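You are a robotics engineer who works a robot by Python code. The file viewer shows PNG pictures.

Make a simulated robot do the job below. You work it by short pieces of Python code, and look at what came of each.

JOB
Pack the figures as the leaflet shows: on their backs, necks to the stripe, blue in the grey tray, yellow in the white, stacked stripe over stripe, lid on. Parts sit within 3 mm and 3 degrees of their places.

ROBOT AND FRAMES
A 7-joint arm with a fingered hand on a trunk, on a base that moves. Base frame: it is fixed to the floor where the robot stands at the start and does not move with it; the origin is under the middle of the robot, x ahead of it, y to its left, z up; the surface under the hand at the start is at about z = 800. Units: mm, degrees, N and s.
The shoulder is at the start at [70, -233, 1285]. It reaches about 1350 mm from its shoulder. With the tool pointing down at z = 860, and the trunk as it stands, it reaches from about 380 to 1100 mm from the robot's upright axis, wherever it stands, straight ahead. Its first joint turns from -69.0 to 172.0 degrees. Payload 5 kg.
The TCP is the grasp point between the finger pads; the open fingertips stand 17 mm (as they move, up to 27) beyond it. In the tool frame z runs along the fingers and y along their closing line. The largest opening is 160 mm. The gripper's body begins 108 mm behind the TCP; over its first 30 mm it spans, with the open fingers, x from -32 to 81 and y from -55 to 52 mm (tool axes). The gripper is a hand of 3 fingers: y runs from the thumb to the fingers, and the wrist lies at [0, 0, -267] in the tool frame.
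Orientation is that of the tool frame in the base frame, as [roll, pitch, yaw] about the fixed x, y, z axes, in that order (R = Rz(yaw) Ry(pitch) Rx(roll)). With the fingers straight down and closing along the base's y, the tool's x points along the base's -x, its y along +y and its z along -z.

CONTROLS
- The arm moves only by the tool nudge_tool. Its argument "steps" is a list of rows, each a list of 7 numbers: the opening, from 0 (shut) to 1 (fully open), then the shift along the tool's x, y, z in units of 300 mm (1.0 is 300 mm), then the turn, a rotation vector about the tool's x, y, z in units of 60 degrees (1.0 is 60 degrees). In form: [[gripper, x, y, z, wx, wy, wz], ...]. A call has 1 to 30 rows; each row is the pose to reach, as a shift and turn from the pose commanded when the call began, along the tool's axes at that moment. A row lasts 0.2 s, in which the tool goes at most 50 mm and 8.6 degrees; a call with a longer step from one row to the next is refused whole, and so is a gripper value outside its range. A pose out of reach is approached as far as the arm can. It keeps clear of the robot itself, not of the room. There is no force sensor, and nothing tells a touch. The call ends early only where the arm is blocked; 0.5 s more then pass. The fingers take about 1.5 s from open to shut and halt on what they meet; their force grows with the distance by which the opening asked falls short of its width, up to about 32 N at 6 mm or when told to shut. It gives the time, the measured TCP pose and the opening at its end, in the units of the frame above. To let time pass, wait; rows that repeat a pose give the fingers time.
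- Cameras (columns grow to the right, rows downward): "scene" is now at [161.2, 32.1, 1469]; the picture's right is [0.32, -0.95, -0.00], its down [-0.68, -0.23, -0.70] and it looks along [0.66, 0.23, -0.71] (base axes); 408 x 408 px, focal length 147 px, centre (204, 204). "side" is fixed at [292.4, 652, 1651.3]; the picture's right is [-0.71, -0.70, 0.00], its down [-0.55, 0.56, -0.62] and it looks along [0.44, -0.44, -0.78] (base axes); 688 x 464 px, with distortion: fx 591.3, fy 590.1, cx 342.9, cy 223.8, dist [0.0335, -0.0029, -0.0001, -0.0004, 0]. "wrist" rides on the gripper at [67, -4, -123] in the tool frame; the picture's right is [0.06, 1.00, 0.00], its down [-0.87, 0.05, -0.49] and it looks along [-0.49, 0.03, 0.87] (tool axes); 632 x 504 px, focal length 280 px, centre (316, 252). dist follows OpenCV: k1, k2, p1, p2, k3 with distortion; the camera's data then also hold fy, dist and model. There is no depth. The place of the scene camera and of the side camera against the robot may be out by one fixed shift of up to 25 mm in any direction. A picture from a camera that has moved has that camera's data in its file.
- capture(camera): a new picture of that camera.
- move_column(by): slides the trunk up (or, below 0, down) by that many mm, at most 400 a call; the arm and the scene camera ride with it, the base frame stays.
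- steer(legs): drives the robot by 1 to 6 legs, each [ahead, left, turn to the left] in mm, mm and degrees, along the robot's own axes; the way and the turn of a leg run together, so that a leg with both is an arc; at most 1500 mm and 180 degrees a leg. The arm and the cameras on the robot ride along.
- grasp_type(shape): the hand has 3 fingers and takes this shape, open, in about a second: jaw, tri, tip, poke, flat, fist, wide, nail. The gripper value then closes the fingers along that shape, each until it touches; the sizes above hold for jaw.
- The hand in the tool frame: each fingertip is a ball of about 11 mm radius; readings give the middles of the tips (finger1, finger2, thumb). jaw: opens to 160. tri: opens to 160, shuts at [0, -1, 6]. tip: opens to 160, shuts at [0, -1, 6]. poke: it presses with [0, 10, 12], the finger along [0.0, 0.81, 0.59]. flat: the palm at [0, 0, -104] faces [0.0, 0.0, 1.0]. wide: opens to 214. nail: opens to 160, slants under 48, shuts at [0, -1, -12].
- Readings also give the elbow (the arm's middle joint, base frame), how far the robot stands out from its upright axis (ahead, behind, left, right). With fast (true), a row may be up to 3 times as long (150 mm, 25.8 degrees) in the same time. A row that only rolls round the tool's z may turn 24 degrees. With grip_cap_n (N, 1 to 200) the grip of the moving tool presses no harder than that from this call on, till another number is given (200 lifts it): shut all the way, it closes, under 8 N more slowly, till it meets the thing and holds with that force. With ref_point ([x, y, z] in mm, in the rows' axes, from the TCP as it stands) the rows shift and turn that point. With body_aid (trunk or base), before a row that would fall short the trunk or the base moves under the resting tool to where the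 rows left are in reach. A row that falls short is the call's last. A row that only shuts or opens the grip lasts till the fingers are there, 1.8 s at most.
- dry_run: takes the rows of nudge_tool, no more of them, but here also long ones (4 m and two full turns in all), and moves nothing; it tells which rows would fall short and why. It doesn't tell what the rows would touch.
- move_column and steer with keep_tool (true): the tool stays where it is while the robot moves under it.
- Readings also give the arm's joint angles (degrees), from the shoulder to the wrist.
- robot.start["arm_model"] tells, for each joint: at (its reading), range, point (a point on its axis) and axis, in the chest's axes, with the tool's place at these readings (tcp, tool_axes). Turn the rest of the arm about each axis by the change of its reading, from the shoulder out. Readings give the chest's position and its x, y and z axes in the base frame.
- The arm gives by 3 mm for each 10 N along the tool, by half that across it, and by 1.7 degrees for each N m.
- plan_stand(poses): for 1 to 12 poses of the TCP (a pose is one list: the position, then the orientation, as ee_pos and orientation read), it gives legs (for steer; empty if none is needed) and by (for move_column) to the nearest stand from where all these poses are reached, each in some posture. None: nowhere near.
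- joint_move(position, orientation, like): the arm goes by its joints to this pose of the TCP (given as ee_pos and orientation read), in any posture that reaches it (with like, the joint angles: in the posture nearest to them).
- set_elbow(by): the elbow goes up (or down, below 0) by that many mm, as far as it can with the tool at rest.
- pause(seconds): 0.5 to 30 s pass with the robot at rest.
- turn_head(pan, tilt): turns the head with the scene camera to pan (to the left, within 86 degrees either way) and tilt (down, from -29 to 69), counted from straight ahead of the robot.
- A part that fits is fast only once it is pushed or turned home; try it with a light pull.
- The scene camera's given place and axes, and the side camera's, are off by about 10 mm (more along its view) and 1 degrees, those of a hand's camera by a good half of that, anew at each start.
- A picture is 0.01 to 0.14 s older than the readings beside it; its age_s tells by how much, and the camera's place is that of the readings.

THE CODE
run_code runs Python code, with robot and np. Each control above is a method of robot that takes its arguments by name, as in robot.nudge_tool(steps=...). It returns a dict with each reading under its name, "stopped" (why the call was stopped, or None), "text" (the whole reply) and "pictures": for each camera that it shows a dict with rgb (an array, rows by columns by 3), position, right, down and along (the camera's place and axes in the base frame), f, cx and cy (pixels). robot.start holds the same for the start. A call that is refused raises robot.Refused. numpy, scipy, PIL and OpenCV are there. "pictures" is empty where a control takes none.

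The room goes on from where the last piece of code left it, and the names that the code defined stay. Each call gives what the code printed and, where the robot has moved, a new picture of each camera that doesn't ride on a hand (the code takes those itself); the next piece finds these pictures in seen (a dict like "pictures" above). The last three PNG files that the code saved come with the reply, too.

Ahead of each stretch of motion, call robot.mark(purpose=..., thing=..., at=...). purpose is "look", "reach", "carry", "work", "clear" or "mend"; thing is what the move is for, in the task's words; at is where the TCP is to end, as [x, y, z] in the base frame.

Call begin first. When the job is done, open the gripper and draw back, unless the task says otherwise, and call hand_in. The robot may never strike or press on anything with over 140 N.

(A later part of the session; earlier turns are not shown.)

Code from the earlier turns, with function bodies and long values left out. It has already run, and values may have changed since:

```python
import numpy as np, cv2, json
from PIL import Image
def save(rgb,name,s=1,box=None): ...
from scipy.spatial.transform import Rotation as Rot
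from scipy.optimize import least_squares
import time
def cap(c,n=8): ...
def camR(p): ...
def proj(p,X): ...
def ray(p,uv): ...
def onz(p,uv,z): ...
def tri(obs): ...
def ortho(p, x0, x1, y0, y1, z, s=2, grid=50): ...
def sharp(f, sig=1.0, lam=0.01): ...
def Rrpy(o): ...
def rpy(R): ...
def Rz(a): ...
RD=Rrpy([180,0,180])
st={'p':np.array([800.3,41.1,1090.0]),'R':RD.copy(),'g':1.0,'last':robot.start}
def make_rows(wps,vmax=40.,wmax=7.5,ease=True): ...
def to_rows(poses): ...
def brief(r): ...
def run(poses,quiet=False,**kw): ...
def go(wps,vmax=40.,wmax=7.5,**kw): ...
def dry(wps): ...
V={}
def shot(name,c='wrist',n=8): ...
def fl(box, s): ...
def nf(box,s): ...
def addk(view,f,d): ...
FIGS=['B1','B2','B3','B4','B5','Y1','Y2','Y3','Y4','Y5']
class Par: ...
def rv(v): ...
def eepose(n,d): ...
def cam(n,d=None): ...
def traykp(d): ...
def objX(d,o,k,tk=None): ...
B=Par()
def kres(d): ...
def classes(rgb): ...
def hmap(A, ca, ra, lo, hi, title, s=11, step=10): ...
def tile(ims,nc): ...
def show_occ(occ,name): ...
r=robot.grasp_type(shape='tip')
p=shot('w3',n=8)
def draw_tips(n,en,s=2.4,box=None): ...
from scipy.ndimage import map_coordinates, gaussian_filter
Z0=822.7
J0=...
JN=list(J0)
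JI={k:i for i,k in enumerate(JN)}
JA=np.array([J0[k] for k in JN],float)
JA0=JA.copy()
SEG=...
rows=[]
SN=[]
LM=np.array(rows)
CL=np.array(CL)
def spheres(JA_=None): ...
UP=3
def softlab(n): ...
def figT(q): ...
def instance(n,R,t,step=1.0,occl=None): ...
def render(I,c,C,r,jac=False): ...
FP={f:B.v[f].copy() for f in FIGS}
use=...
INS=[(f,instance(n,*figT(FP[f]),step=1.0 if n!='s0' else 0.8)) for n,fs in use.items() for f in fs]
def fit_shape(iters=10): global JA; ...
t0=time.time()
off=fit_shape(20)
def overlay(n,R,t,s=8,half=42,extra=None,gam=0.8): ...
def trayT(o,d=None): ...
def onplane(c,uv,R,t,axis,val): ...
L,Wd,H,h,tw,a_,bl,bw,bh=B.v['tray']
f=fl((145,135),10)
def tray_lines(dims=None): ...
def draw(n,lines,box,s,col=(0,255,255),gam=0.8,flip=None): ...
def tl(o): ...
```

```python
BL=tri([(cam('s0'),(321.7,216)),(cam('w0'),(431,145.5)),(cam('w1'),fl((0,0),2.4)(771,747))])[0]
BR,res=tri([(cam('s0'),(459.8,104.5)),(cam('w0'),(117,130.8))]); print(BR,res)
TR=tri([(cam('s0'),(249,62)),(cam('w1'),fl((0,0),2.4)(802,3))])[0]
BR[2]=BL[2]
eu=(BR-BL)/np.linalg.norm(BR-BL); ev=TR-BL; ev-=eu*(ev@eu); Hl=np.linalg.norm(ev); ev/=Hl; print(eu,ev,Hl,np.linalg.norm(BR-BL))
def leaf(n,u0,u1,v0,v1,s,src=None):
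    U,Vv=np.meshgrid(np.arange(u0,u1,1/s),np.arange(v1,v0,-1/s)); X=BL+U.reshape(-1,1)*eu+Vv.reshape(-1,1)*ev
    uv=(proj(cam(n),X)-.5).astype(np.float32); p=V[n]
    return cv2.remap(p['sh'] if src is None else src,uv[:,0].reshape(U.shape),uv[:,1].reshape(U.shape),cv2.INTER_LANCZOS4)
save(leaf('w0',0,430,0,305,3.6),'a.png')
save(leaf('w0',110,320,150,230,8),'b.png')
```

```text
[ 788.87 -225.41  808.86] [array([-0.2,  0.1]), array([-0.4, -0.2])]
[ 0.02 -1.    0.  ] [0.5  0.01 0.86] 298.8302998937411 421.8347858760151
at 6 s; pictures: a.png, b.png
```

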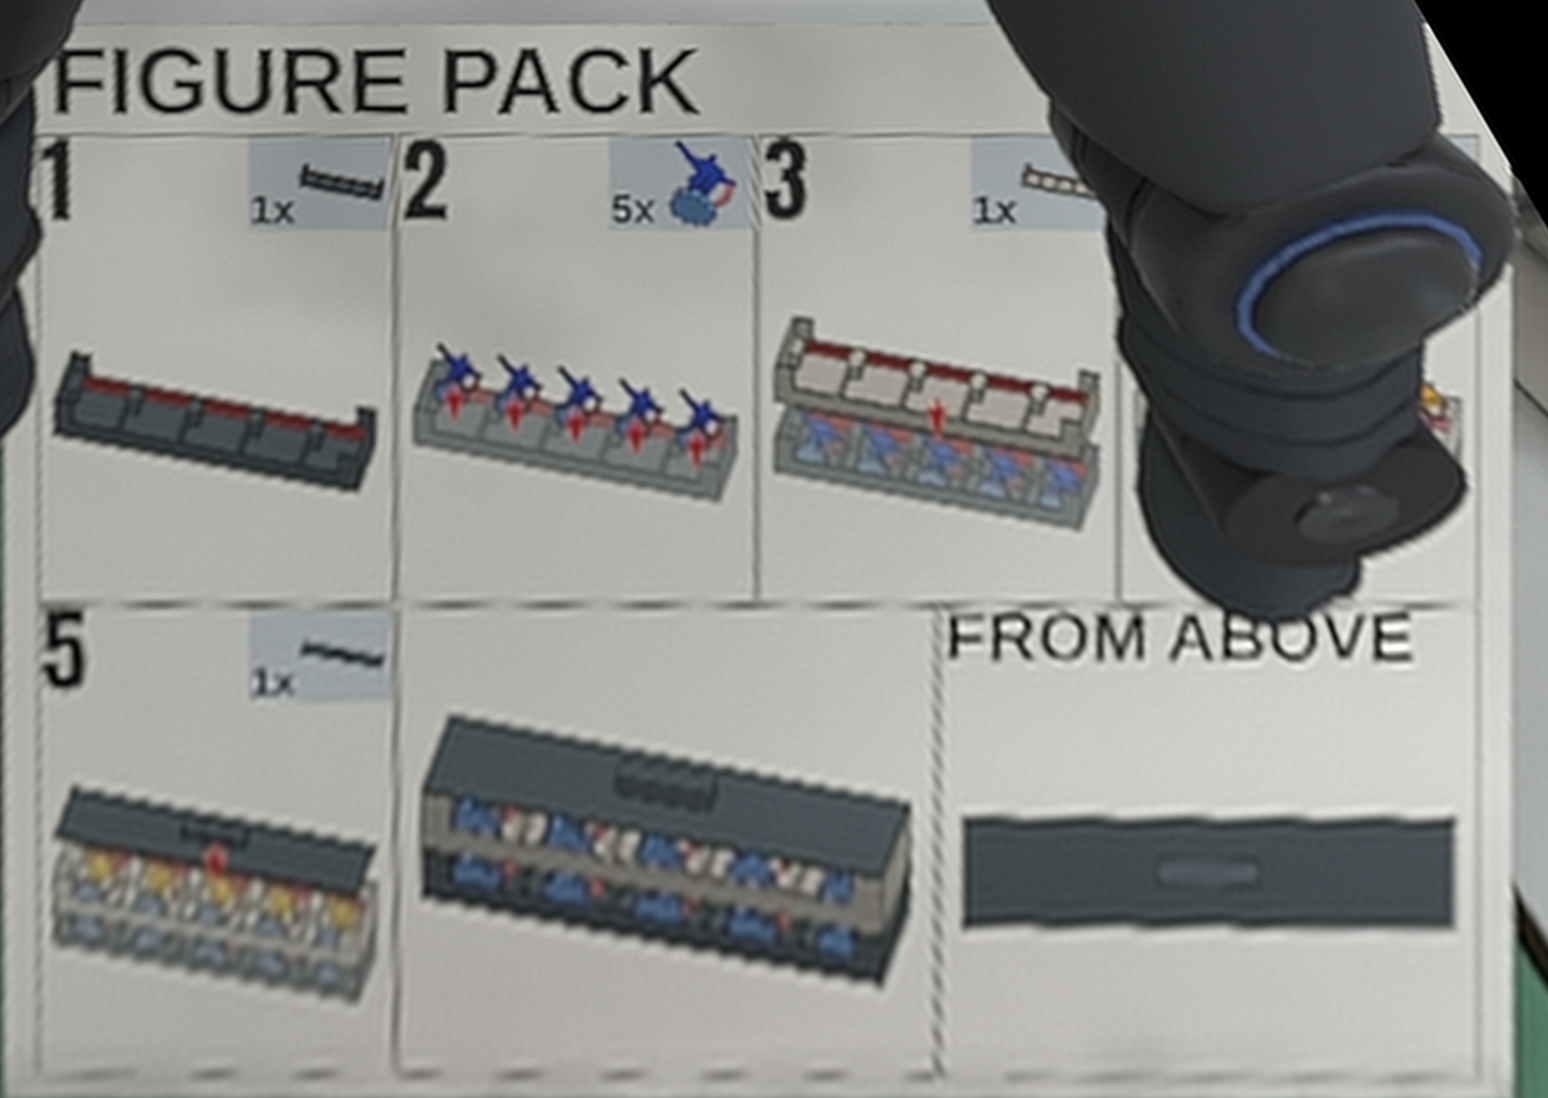

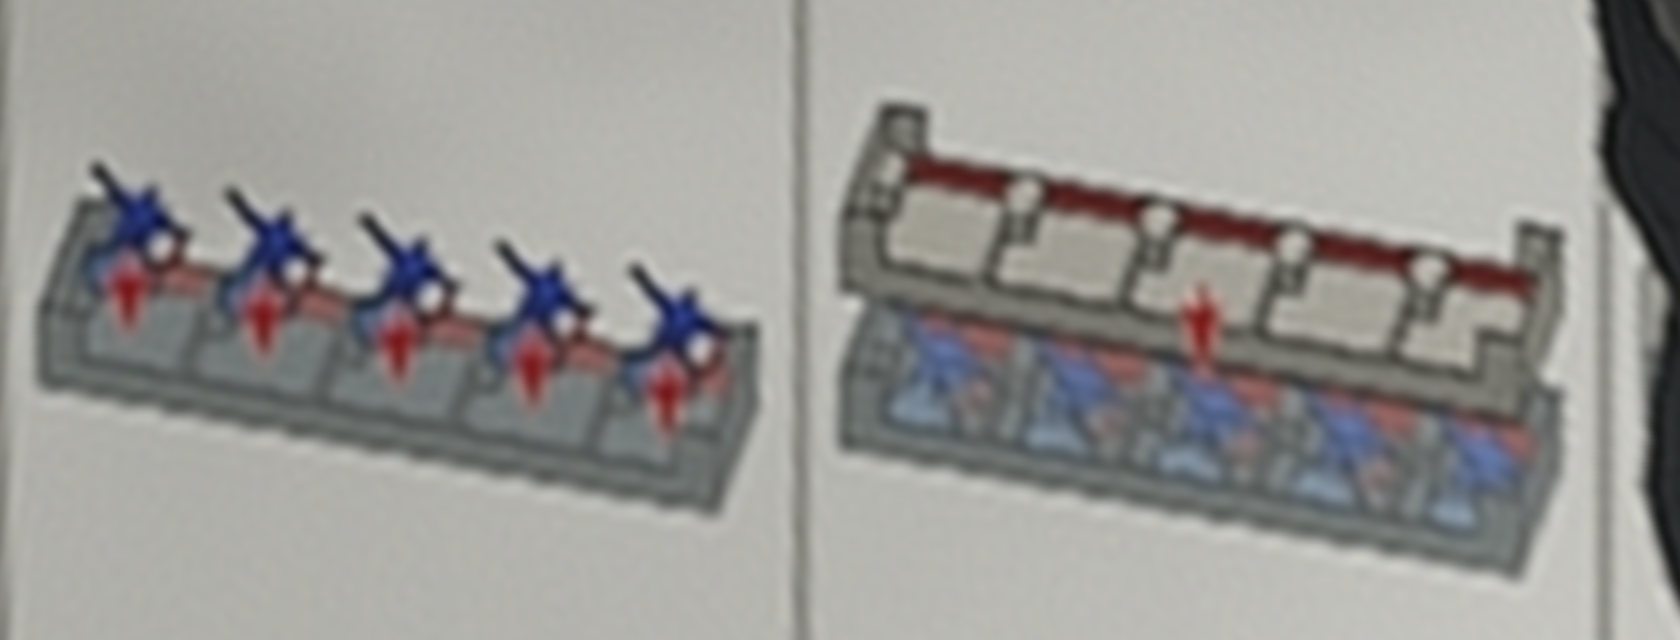

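```python
def oproj(X,q):
    az,el=np.radians(q[:2]); X=np.atleast_2d(X)
    u=-np.cos(az)*X[:,1]+np.sin(az)*X[:,0]; dpt=np.cos(az)*X[:,0]+np.sin(az)*X[:,1]
    return np.c_[q[3]+q[2]*u, q[4]-q[2]*(dpt*np.sin(el)+X[:,2]*np.cos(el))]
tk=traykp(B.v)
o2=dict(BNL=(39,383),BNR=(717,516),TFL=(81,199),TFR=(757,323),BFR=(758,400))
r_=least_squares(lambda q:np.concatenate([oproj(tk[k],q)[0]-v for k,v in o2.items()]),[15,47,2.4,400,400]); q2=r_.x; print(q2,r_.fun)
o3=dict(BNL=(841,444),BNR=(1519,577),TFR=(1560,388))
q3=q2.copy(); q3[3:]+=np.mean([np.array(v)-oproj(tk[k],q2)[0] for k,v in o3.items()],0); print(q3)
im=leaf('w0',110,320,150,230,8).copy(); im=cv2.resize(im,None,fx=2,fy=2,interpolation=cv2.INTER_CUBIC)
L,Wd,H,h,tw,a_,bl,bw,bh=B.v['tray']; PIT=(2*L-tw)/5
def drawfig(im,q,t,sc=2):
    S_=spheres(); uv=oproj(S_[:,:3]+t,q)*sc
    for k,col in enumerate([(255,255,0),(255,0,255),(0,255,0)]):
        m=np.zeros(im.shape[:2],np.uint8)
        for (u,v),r in zip(uv[CL==k],S_[CL==k,3]): cv2.circle(m,(int(u*8),int(v*8)),int((r-.4)*q[2]*sc*8),1,-1,cv2.LINE_8,3)
        cs,_=cv2.findContours(m,cv2.RETR_LIST,cv2.CHAIN_APPROX_NONE); cv2.drawContours(im,cs,-1,col,1)
for q in(q2,q3):
    for l in tray_lines(): cv2.polylines(im,[np.round(oproj(l,q)*2*8).astype(np.int32)],False,(0,255,255),1,cv2.LINE_AA,3)
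for i in(0,2,4):
    drawfig(im,q3,[1.5,(2-i)*PIT-2.8,3+16.8]); drawfig(im,q2,[1.5,(2-i)*PIT-2.8,3+16.8+45])
save(im[250:1100,:1600],'a.png'); save(im[450:1250,1620:3220],'b.png')
ic=leaf('w0',178,212,234,268,24).copy(); ic2=ic.copy(); drawfig(ic2,np.r_[q2[:2],9.6,420,400],[0,0,0],1); save(np.hstack([ic,ic2]),'c.png')
```

```text
[ 14.69  46.41   2.39 398.56 392.48] [ 0.37  2.07 -0.41 -2.37 -0.47 -2.07  0.75  2.49 -0.25 -0.11]
[  14.69   46.41    2.39 1200.66  454.08]
at 6 s; pictures: a.png, b.png, c.png
```

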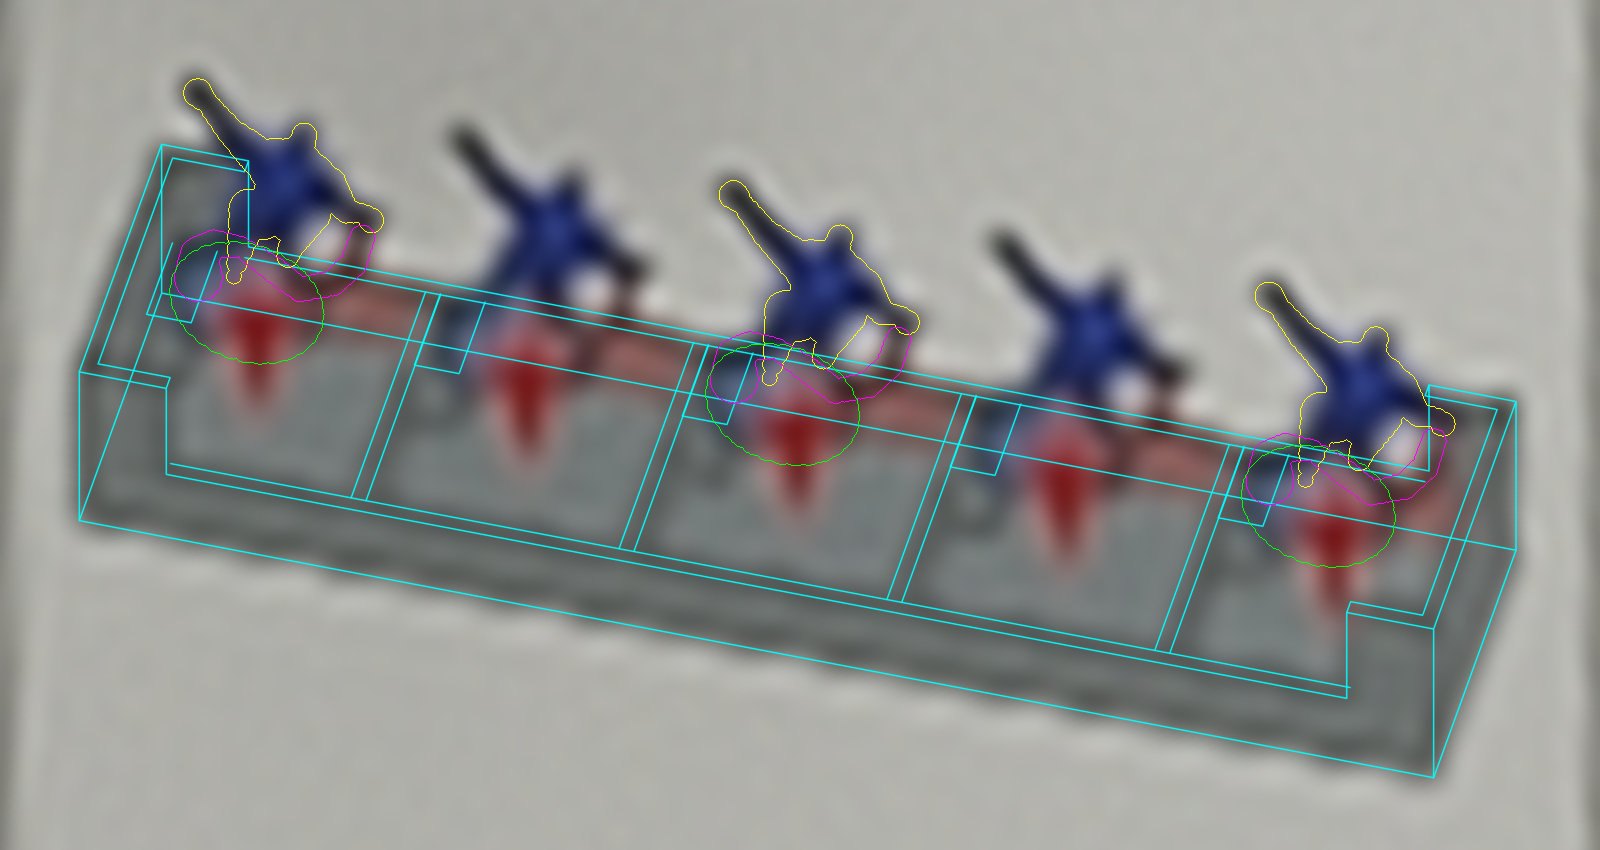

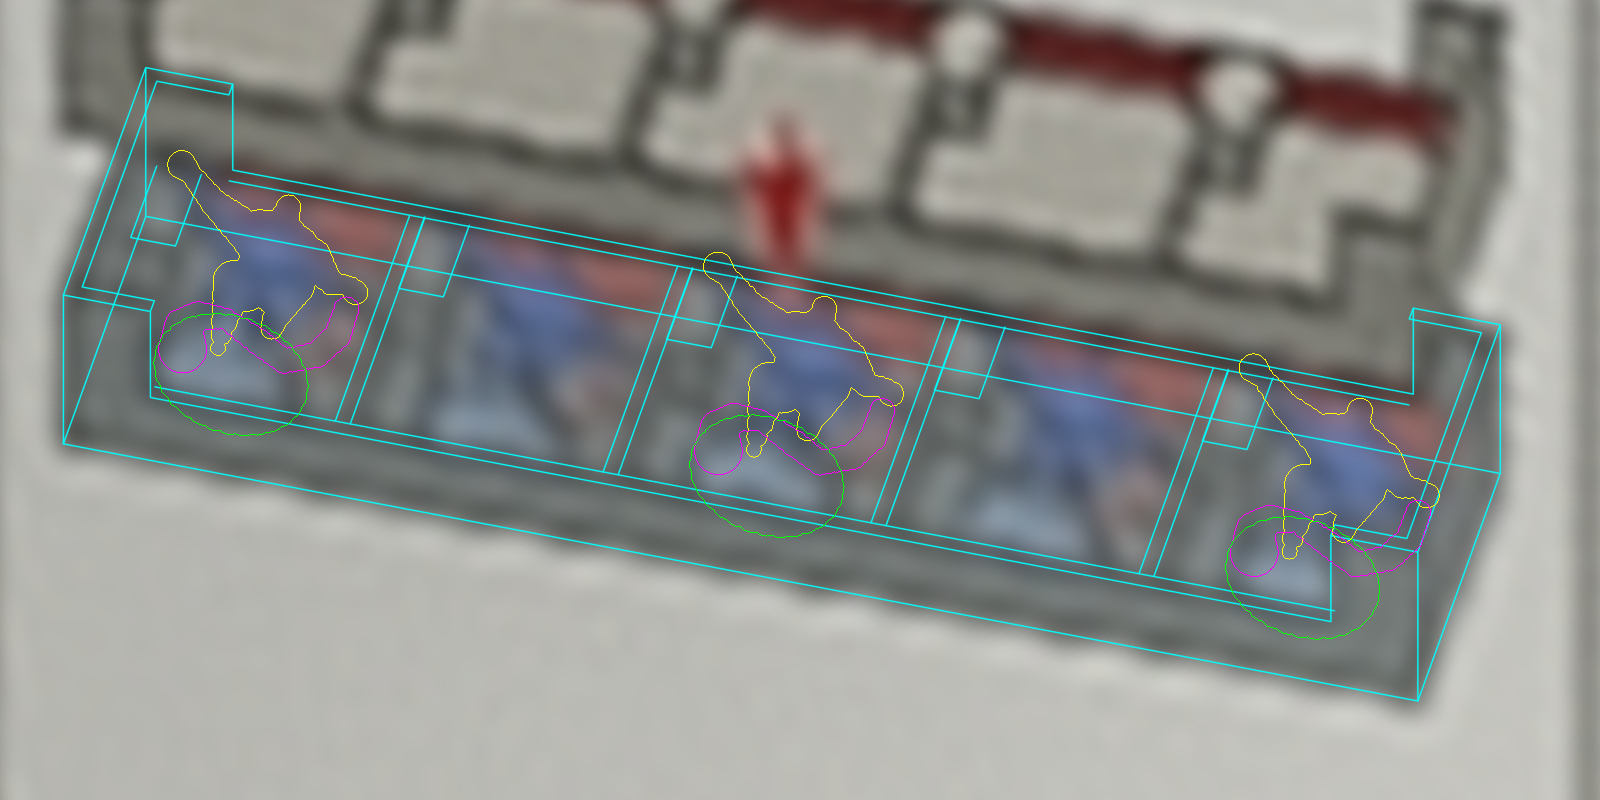

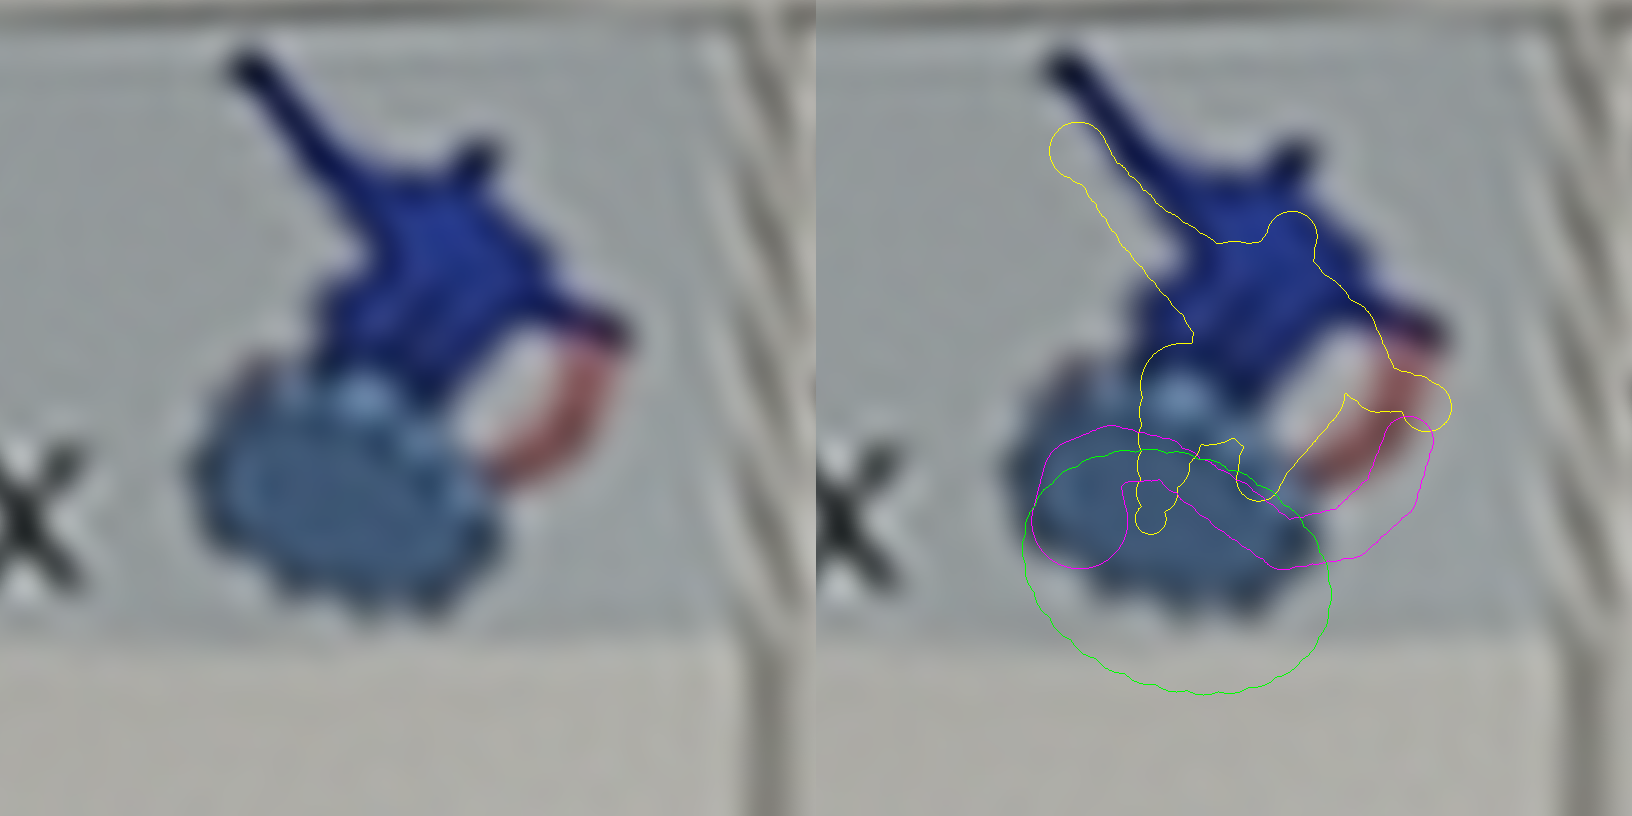

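```python
SP=spheres().copy(); SP[:,3]-=0.35
FLOOR=-16.7; TGT=np.array([1.5,-2.8])
def cell_boxes(kind):
    L,Wd,H,h,t,a,bl,bw,bh=B.v['tray']; hw=(PIT-t)/2; z0=FLOOR-3.3; bx=[]
    bx.append(([Wd-t,-99,z0],[Wd,99,z0+h+.5])); bx.append(([-Wd,-99,z0],[-Wd+t,99,z0+h]))
    bx.append(([Wd-t-bl,hw-bw,z0],[Wd-t,hw,z0+bh+.5]))
    for sy,k in((1,'L'),(-1,'R')):
        ys=sorted([sy*hw,sy*(hw+t)]); bx.append(([-Wd,ys[0],z0],[Wd,ys[1],z0+(H if kind==k else h)]))
        if kind==k:
            ys=sorted([sy*(hw+t-a),sy*(hw+t)])
            bx.append(([Wd-t,ys[0],z0],[Wd,ys[1],z0+H])); bx.append(([-Wd,ys[0],z0],[-Wd+t,ys[1],z0+H]))
    if kind!='R': bx.append(([Wd-t-bl,-hw-t-bw,z0],[Wd-t,-hw-t,z0+bh+.5]))
    b=np.array(bx,float); b[:,:,:2]-=TGT; return b
def boxdist(Pn,b):
    q=np.maximum(b[:,0]-Pn[...,None,:],Pn[...,None,:]-b[:,1]); return (np.linalg.norm(np.maximum(q,0),axis=-1)+np.minimum(q.max(-1),0)).min(-1)
def handR(phi,ta,tb):  # phi: direction of tool y in the figure frame
    return Rot.from_rotvec(np.radians(np.stack([ta,tb,0*ta],-1))).as_matrix()@Rot.from_euler('z',np.atleast_1d(phi-90)[:,None],degrees=True).as_matrix()@RD
def close(R,o):
    # R (N,3,3), o (N,3) mid of ball centres. returns y of each ball, normals, contact points, sphere idx
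    Q=np.einsum('nji,nkj->nki',R,SP[None,:,:3]-o[:,None,:]); out=[]
    for x,sg in((15,1),(-15,1),(0,-1)):
        dz=np.maximum(Q[...,2],0); dzs=Q[...,2]
        d2=(SP[:,3]+11)**2-(Q[...,0]-x)**2-np.where(dzs>0,dzs,0.7*dzs)**2
        y=np.where(d2>0,sg*Q[...,1]+np.sqrt(np.maximum(d2,0)),-99); k=y.argmax(1); ar=np.arange(len(k)); yy=y[ar,k]*sg
        bc=np.c_[np.full(len(k),x),yy,np.zeros(len(k))]; n=Q[ar,k]-bc; n/=np.linalg.norm(n,axis=1,keepdims=True)
        out.append((yy,n,bc+11*n,k))
    return out
def quality(out):
    (y1,n1,c1,_),(y2,n2,c2,_),(y3,n3,c3,_)=out
    N=len(y1); best=np.full(N,180.)
    ang=lambda f,n:np.degrees(np.arccos(np.clip((f*n).sum(1)/np.linalg.norm(f,axis=1),-1,1)))
    u1=c3-c1; u1/=-u1[:,1:2]; u2=c3-c2; u2/=-u2[:,1:2]; e=c2-c1; e/=np.linalg.norm(e,axis=1,keepdims=True)
    for s in np.linspace(-1.2,1.2,13):
        f1=u1+s*e; f2=u2-s*e; best=np.minimum(best,np.max([ang(f1,n1),ang(f2,n2),ang(-f1-f2,n3)],0))
    a1=np.maximum(ang(u1,n1),ang(-u1,n3)); a2=np.maximum(ang(u2,n2),ang(-u2,n3))
    return best,a1,a2
rng=np.random.default_rng(0); RES=[]
for it in range(40):
    N=20000; phi=rng.uniform(-180,180,N); ta=rng.uniform(-15,15,N); tb=rng.uniform(-15,15,N); R=handR(phi,ta,tb)
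    o=np.c_[rng.uniform(-20,20,N),rng.uniform(-20,20,N),rng.uniform(3,14,N)]
    out=close(R,o); y1,y2,y3=out[0][0],out[1][0],out[2][0]; q3_,a1,a2=quality(out)
    mode=np.where(np.abs(y1-y2)<1.2,3,np.where(y1>y2+5,1,np.where(y2>y1+5,2,0)))
    q=np.choose(mode,[np.full(N,180.),a1,a2,q3_]); yf=np.maximum(y1,y2); ok=(q<35)&(yf-y3>24)&(y3<90)&(yf>-90)&(np.abs(yf+y3)<20)
    for i in np.where(ok)[0]:
        bc=np.array([[15,yf[i],0],[-15,yf[i],0],[0,y3[i],0]])@R[i].T+o[i]
        RES.append(np.r_[mode[i],q[i],phi[i],ta[i],tb[i],o[i]+R[i][:,1]*(yf[i]+y3[i])/2,yf[i]-y3[i]-22,bc.ravel(),out[0][3][i],out[1][3][i],out[2][3][i]])
RES=np.array(RES); print(RES.shape)
def needdrop(G,kind,dy=0,slant=12):
    R=handR(G[:,2],G[:,3],G[:,4]); bc=G[:,9:18].reshape(-1,3,3); sg=np.array([1,1,-1])[None,:,None]; Y=R[:,None,:,1]; Z=R[:,None,:,2]
    pts=np.concatenate([bc+sg*Y*(2+l*np.tan(np.radians(slant)))-Z*l for l in(0,10,20,30)],1); b=cell_boxes(kind); dr=np.full(len(G),99.)
    for dz in np.arange(12,-.1,-1): dr=np.where(boxdist(pts+[0,dy,dz],b).min(1)>11.7,dz,dr)
    return dr
def showg(G,ex,n=14):
    last=[]
    for g,e in zip(G,ex):
        key=(g[0],round(g[2]/25),SN[int(g[18])] if g[0]!=2 else '-',SN[int(g[19])] if g[0]!=1 else '-',SN[int(g[20])])
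        if key in last: continue
        last.append(key); print('mode %d q %.0f phi %.0f tilt %.0f %.0f'%tuple(g[:5]),'o',g[5:8].round(1),'w %.1f'%g[8],'drop',e,key[2:],g[9:18].round(0))
        if len(last)>=n: break
for kind,dy in(('M',0),('L',0),('L',-3),('R',0),('R',3),('R',8)):
    dr=needdrop(RES,kind,dy); sc=RES[:,1]+2.5*dr+0.3*np.hypot(RES[:,3],RES[:,4]); i=np.argsort(sc); i=i[dr[i]<50]; print(kind,dy,len(i)); showg(RES[i],dr[i],10)
```

```text
[-36.  18.  10. -11.  35.  13.   7. -19.  10.]
mode 2 q 14 phi 31 tilt -2 -7 o [-7.9 22.6 11.7] w 50.8 drop 1.0 ('-', 'wR-hR', 'base') [ 15.  54.  13.  31.  29.  16. -39.   4.   9.]
mode 2 q 19 phi 46 tilt 1 -1 o [-8.7 11.6 11.5] w 58.8 drop 0.0 ('-', 'wR-hR', 'base') [  8.  51.  12.  30.  31.  12. -36. -18.  11.]
mode 2 q 19 phi -134 tilt 1 -2 o [ 2.3  1.2 12.1] w 58.9 drop 0.0 ('-', 'base', 'wR-hR') [-15. -38.  11. -36. -18.  11.  30.  30.  13.]
mode 2 q 19 phi 69 tilt 2 1 o [-1.1 10.2 11.1] w 42.4 drop 0.0 ('-', 'wR-hR', 'pL-kL') [ -3.  46.  12.  25.  35.  11. -13. -20.  10.]
mode 2 q 18 phi 153 tilt -3 3 o [-19.   -8.   11.2] w 32.4 drop 0.0 ('-', 'base', 'pL-kL') [-50.  -9.  13. -36.  18.  11.   5. -20.  10.]
mode 1 q 13 phi 41 tilt 5 -0 o [12.4  0.8 10.7] w 43.2 drop 2.0 ('wR-hR', '-', 'pL-kL') [ 27.  33.  14.  47.  11.  12. -12. -21.   9.]
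mode 1 q 17 phi -158 tilt 2 -1 o [-5.7 12.7 11.3] w 58.8 drop 1.0 ('base', '-', 'wR-hR') [-38. -16.   9. -49.  11.  10.  32.  28.  13.]
mode 1 q 20 phi 23 tilt -1 -0 o [-1.   1.8 12.5] w 57.3 drop 0.0 ('wR-hR', '-', 'base') [ 30.  31.  12.  41.   4.  13. -37. -14.  13.]
L 0 4504
mode 1 q 12 phi 3 tilt -1 -0 o [ -1.  -13.8   4.4] w 53.3 drop 6.0 ('nk0-nk1', '-', 'base') [ 36.   3.   4.  37. -27.   5. -39. -16.   4.]
mode 2 q 2 phi -161 tilt -9 -1 o [ 1.1 -9.8  3.2] w 52.5 drop 9.0 ('-', 'base', 'nk0-nk1') [-29. -36.   7. -39.  -8.   2.  36.   2.   2.]
mode 2 q 7 phi -165 tilt -2 2 o [ 0.7 -8.5  3.4] w 52.2 drop 8.0 ('-', 'base', 'nk0-nk1') [-31. -33.   5. -39.  -4.   4.  36.   1.   2.]
mode 2 q 26 phi 173 tilt 7 -1 o [-16.4 -14.6  10.7] w 27.3 drop 0.0 ('-', 'base', 'pL-kL') [-43. -26.   8. -39.   3.  12.   8. -18.  11.]
mode 1 q 30 phi -37 tilt 2 2 o [-20.  -15.6  11.6] w 25.4 drop 0.0 ('pL-kL', '-', 'base') [  8. -18.  11. -10. -42.  10. -39.  -1.  13.]
mode 2 q 29 phi -113 tilt 7 3 o [-9.8 -5.5 13.5] w 24.4 drop 0.0 ('-', 'base', 'pR-kR') [ -5. -32.  10. -33. -21.  13.  -1.  16.  16.]
mode 1 q 30 phi -40 tilt 3 -2 o [-20.5 -13.6  11.3] w 26.3 drop 0.0 ('pL-kL', '-', 'base') [  8. -18.  12. -12. -41.  10. -39.   2.  11.]
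mode 1 q 12 phi -14 tilt -8 1 o [-3.1 -6.6  4.9] w 51.9 drop 7.0 ('nk0-nk1', '-', 'base') [ 36.  -1.   3.  29. -30.   8. -39.   2.   4.]
mode 2 q 32 phi -179 tilt -2 -1 o [-15.4 -17.7  10.9] w 24.9 drop 0.0 ('-', 'base', 'pL-kL') [-39. -33.  11. -39.  -3.  10.   8. -17.  11.]
mode 2 q 22 phi -41 tilt 15 -5 o [ 1.5  3.9 13.9] w 17.5 drop 3.0 ('-', 'pL-kL', 'pR-kR') [ 26.   2.  16.   7. -20.   8. -13.  17.  16.]
L -3 7464
mode 2 q 18 phi -51 tilt 5 -13 o [ 2.1  3.2 12. ] w 18.0 drop 1.0 ('-', 'pL-kL', 'pR-kR') [ 26.  -3.  17.   3. -22.  10. -10.  19.  10.]
mode 2 q 22 phi -118 tilt 8 2 o [-12.   -4.1  11.9] w 25.1 drop 0.0 ('-', 'base', 'pR-kR') [-10. -32.   8. -36. -18.  11.  -1.  17.  14.]
mode 1 q 12 phi 3 tilt -1 -0 o [ -1.  -13.8   4.4] w 53.3 drop 6.0 ('nk0-nk1', '-', 'base') [ 36.   3.   4.  37. -27.   5. -39. -16.   4.]
mode 2 q 27 phi 170 tilt -2 -1 o [-16.8 -12.5  12.1] w 28.4 drop 0.0 ('-', 'base', 'pL-kL') [-44. -23.  12. -39.   7.  11.   8. -17.  13.]
mode 2 q 2 phi -161 tilt -9 -1 o [ 1.1 -9.8  3.2] w 52.5 drop 9.0 ('-', 'base', 'nk0-nk1') [-29. -36.   7. -39.  -8.   2.  36.   2.   2.]
mode 2 q 7 phi -165 tilt -2 2 o [ 0.7 -8.5  3.4] w 52.2 drop 8.0 ('-', 'base', 'nk0-nk1') [-31. -33.   5. -39.  -4.   4.  36.   1.   2.]
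mode 2 q 27 phi -112 tilt 2 -3 o [-10.5  -4.9  14. ] w 24.4 drop 0.0 ('-', 'base', 'pR-kR') [ -5. -32.  13. -33. -21.  12.  -2.  17.  15.]
mode 2 q 29 phi -83 tilt -0 -3 o [ 3.2 -1.6 11.7] w 14.6 drop 0.0 ('-', 'pL-kL', 'pR-kR') [ 20. -18.  13.  -9. -22.  11.   1.  17.  12.]
mode 1 q 29 phi -38 tilt -4 -2 o [-19.8 -12.5  11.8] w 26.8 drop 0.0 ('pL-kL', '-', 'base') [  9. -16.  13. -10. -39.  14. -39.   2.  10.]
mode 1 q 30 phi -37 tilt 2 2 o [-20.  -15.6  11.6] w 25.4 drop 0.0 ('pL-kL', '-', 'base') [  8. -18.  11. -10. -42.  10. -39.  -1.  13.]
R 0 1483
mode 2 q 14 phi 31 tilt -2 -7 o [-7.9 22.6 11.7] w 50.8 drop 1.0 ('-', 'wR-hR', 'base') [ 15.  54.  13.  31.  29.  16. -39.   4.   9.]
mode 1 q 24 phi 9 tilt -1 -3 o [-3.9 11.5 11.9] w 49.2 drop 0.0 ('wR-hR', '-', 'base') [ 29.  32.  13.  33.   2.  14. -39.   6.  10.]
mode 1 q 25 phi -177 tilt 2 1 o [-3.3 20.2 13.7] w 50.6 drop 0.0 ('base', '-', 'wR-hR') [-39.   4.  14. -40.  33.  15.  33.  22.  13.]
mode 1 q 28 phi 179 tilt 1 -1 o [-3.1 19.9 12.2] w 49.6 drop 0.0 ('base', '-', 'wR-hR') [-39.   5.  11. -39.  35.  12.  33.  19.  13.]
mode 1 q 27 phi 13 tilt -6 -2 o [-4.  10.3 12.1] w 50.0 drop 1.0 ('wR-hR', '-', 'base') [ 28.  33.  11.  34.   4.  14. -39.   2.  11.]
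mode 1 q 14 phi 169 tilt -2 3 o [0.  9.4 4.1] w 51.8 drop 8.0 ('base', '-', 'nk0-nk1') [-39.   2.   6. -33.  31.   5.  36.   2.   3.]
mode 1 q 30 phi 161 tilt 12 -2 o [-2.6 19.5 11.8] w 42.1 drop 1.0 ('base', '-', 'eR-wR') [-38.  16.  10. -28.  43.  16.  28.   9.  11.]
mode 1 q 29 phi 164 tilt 6 -2 o [-2.9 20.   9.6] w 43.6 drop 2.0 ('base', '-', 'eR-wR') [-38.  14.   8. -30.  43.  11.  29.  11.  10.]
mode 1 q 34 phi 162 tilt 7 -3 o [-4.  17.  12.8] w 40.7 drop 0.0 ('base', '-', 'sR-eR') [-38.  13.  11. -29.  41.  14.  26.   7.  13.]
mode 1 q 26 phi 169 tilt 5 -15 o [-16.5  11.8  14.3] w 19.7 drop 3.0 ('base', '-', 'pR-kR') [-39.   1.   7. -34.  31.  11.   3.   8.  19.]
R 3 3271
mode 2 q 14 phi 31 tilt -2 -7 o [-7.9 22.6 11.7] w 50.8 drop 1.0 ('-', 'wR-hR', 'base') [ 15.  54.  13.  31.  29.  16. -39.   4.   9.]
mode 1 q 20 phi -173 tilt -7 -3 o [-4.  18.5 11.3] w 52.5 drop 0.0 ('base', '-', 'wR-hR') [-39.  -1.  12. -43.  28.   8.  33.  23.  12.]
mode 1 q 22 phi 8 tilt 4 -4 o [-3.7 10.8 12.7] w 49.6 drop 0.0 ('wR-hR', '-', 'base') [ 30.  30.  16.  34.   1.  14. -39.   6.  10.]
mode 1 q 23 phi 15 tilt 0 -2 o [-3.5  8.5 13.1] w 51.6 drop 0.0 ('wR-hR', '-', 'base') [ 28.  32.  14.  36.   3.  14. -39.  -1.  12.]
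mode 1 q 10 phi 164 tilt -2 3 o [0.7 9.2 4.5] w 52.2 drop 7.0 ('base', '-', 'nk0-nk1') [-39.   5.   7. -31.  34.   5.  36.  -1.   3.]
mode 1 q 28 phi 179 tilt 1 -1 o [-3.1 19.9 12.2] w 49.6 drop 0.0 ('base', '-', 'wR-hR') [-39.   5.  11. -39.  35.  12.  33.  19.  13.]
mode 2 q 16 phi -0 tilt 5 -0 o [-1.2 14.4  4.6] w 53.2 drop 6.0 ('-', 'nk0-nk1', 'base') [ 36.  29.   6.  36.  -1.   4. -39.  15.   4.]
mode 1 q 15 phi 157 tilt 1 -1 o [ 1.6 13.8  3.8] w 53.2 drop 7.0 ('base', '-', 'nk0-nk1') [-39.  15.   3. -27.  42.   4.  36.  -1.   4.]
mode 3 q 25 phi 11 tilt 9 1 o [-2.5  7.5  8.2] w 52.2 drop 3.0 ('wR-hR', 'nk0-nk1', 'base') [ 31.  29.  11.  37.  -0.   7. -39.   1.   8.]
mode 2 q 29 phi 38 tilt -4 -3 o [-10.3  22.5   9.1] w 50.5 drop 2.0 ('-', 'wR-hR', 'base') [  9.  57.   8.  28.  33.  10. -39.   0.   9.]
R 8 8025
mode 1 q 13 phi 4 tilt 1 -2 o [-2.5  6.8 11. ] w 51.1 drop 0.0 ('wR-hR', '-', 'base') [ 33.  25.  12.  35.  -5.  12. -39.   4.  10.]
mode 2 q 14 phi 31 tilt -2 -7 o [-7.9 22.6 11.7] w 50.8 drop 1.0 ('-', 'wR-hR', 'base') [ 15.  54.  13.  31.  29.  16. -39.   4.   9.]
mode 1 q 18 phi 128 tilt -7 4 o [-8.5  4.2  9.9] w 32.6 drop 0.0 ('base', '-', 'pL-kL') [-37.  17.  11. -13.  35.   7.   8. -17.  11.]
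mode 1 q 20 phi -173 tilt -7 -3 o [-4.  18.5 11.3] w 52.5 drop 0.0 ('base', '-', 'wR-hR') [-39.  -1.  12. -43.  28.   8.  33.  23.  12.]
mode 2 q 18 phi 155 tilt -7 10 o [-17.4  -7.3  11.6] w 33.0 drop 0.0 ('-', 'base', 'pL-kL') [-48.  -9.  17. -36.  18.  12.   7. -19.   9.]
mode 1 q 23 phi 15 tilt 0 -2 o [-3.5  8.5 13.1] w 51.6 drop 0.0 ('wR-hR', '-', 'base') [ 28.  32.  14.  36.   3.  14. -39.  -1.  12.]
mode 2 q 23 phi 163 tilt -5 5 o [-17.   -9.4  13.6] w 30.4 drop 0.0 ('-', 'base', 'pL-kL') [-46. -16.  17. -38.  12.  13.   8. -17.  12.]
mode 2 q 26 phi 39 tilt -1 1 o [-9.1 19.1 13.9] w 53.5 drop 0.0 ('-', 'wR-hR', 'base') [ 11.  54.  13.  30.  31.  13. -39.  -4.  15.]
mode 1 q 6 phi 156 tilt 6 1 o [ 1.7 12.5  4.4] w 53.5 drop 8.0 ('base', '-', 'nk0-nk1') [-39.  14.   5. -27.  41.   8.  36.  -3.   2.]
mode 2 q 10 phi -4 tilt 1 -1 o [-1.1 12.9  3.4] w 53.5 drop 7.0 ('-', 'nk0-nk1', 'base') [ 38.  25.   4.  35.  -5.   4. -39.  16.   3.]
at 6 s; pictures: none, as the robot has not moved
```

```python
f=fl((0,0),2.4)
for nm,a,b,c_ in[('NR',(1237,1090),(650,1140),(373.5,284)),('FR',(1078,422),(708,570),(267,198))]:
    print(nm,tri([(cam('w2'),f(*a)),(cam('w1'),f(*b)),(cam('s0'),c_)]))
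print('NL',tri([(cam('w2'),f(62,1030)),(cam('s0'),(204,440))]))
q=FP['B1']; Rg=Rz(q[2]+90)@RD; pg=np.array([q[0],q[1],0])+Rz(q[2])@[-1.5,0,0]+[0,0,885]
print(pg); dry([(pg,Rg,0.42)])
robot.mark(purpose='reach',thing='blue figure',at=[float(pg[0]),float(pg[1]),833.])
r=go([(pg,Rg,0.42)]); print(r['text'])
p=shot('w4',n=10); q=shot('s4','side',6)
B.add('e_w4',np.zeros(6),np.array([.5,.5,.5,.07,.07,.07]))
p['sh']=sharp(p['rgbf'],0.9,0.005)
save(draw_tips('w4','w4'),'a.png'); save(draw_tips('s4','w4',5,(190,160,390,380)),'b.png')
```

```text
NR (array([614.26, 237.14, 814.04]), [array([ 3. , -0.8]), array([0.2, 0.8]), array([ 0.8, -1.1])])
FR (array([882.14, 239.54, 817.87]), [array([ 0.2, -0.2]), array([-0. , -1.1]), array([-0.6, -0.8])])
NL (array([608.48, 592.22, 820.07]), [array([0. , 0.2]), array([0.1, 0. ])])
[661.06 373.1  885.  ]
every row is in reach
fingertips at the last pose, as now bent (base frame): [[570.0, 373.0, 878.0], [575.0, 403.0, 878.0], [752.0, 359.0, 880.0]]
{'t': 8.6, 'ee_pos': [660.9, 372.5, 885.9], 'orientation': [179.9, -0.2, -99.2], 'width': 65.1, 'fingertips': [[14.8, 43.5, 5.8], [-15.0, 42.9, 5.8], [0.1, -43.0, 4.1]], 'joint angles': [107.5, -19.4, -117.4, 78.3, -60.4, 22.5, 18.9], 'stopped': None}
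err [-0.16 -0.6   0.9 ] [-0.18  0.13 -0.03]
t: 8.6
ee_pos: [660.9, 372.5, 885.9]
orientation: [179.9, -0.2, -99.2]
width: 65.1
shape: tip
fingertips: [[14.8, 43.5, 5.8], [-15.0, 42.9, 5.8], [0.1, -43.0, 4.1]]
joint angles: [107.5, -19.4, -117.4, 78.3, -60.4, 22.5, 18.9]
elbow: [570.6, -15.1, 1422.6]
joints allow a turn about the tool's z of: [160.0, -200.0]
trunk travel left (down, up): [-675.0, 265.0]
robot x, y, heading: [-2.3, 2.2, 0.0]
stands out: [752.0, 280.0, 423.0, 321.0]
chest position: [6.0, -0.4, 1283.4]
chest axes: [[1.0, 0.0, -0.0045], [0.0, 1.0, -0.0004], [0.0045, 0.0004, 1.0]]
head pan, tilt: [18.8, 45.2]
at 9 s; pictures: scene, side, a.png, b.png
```

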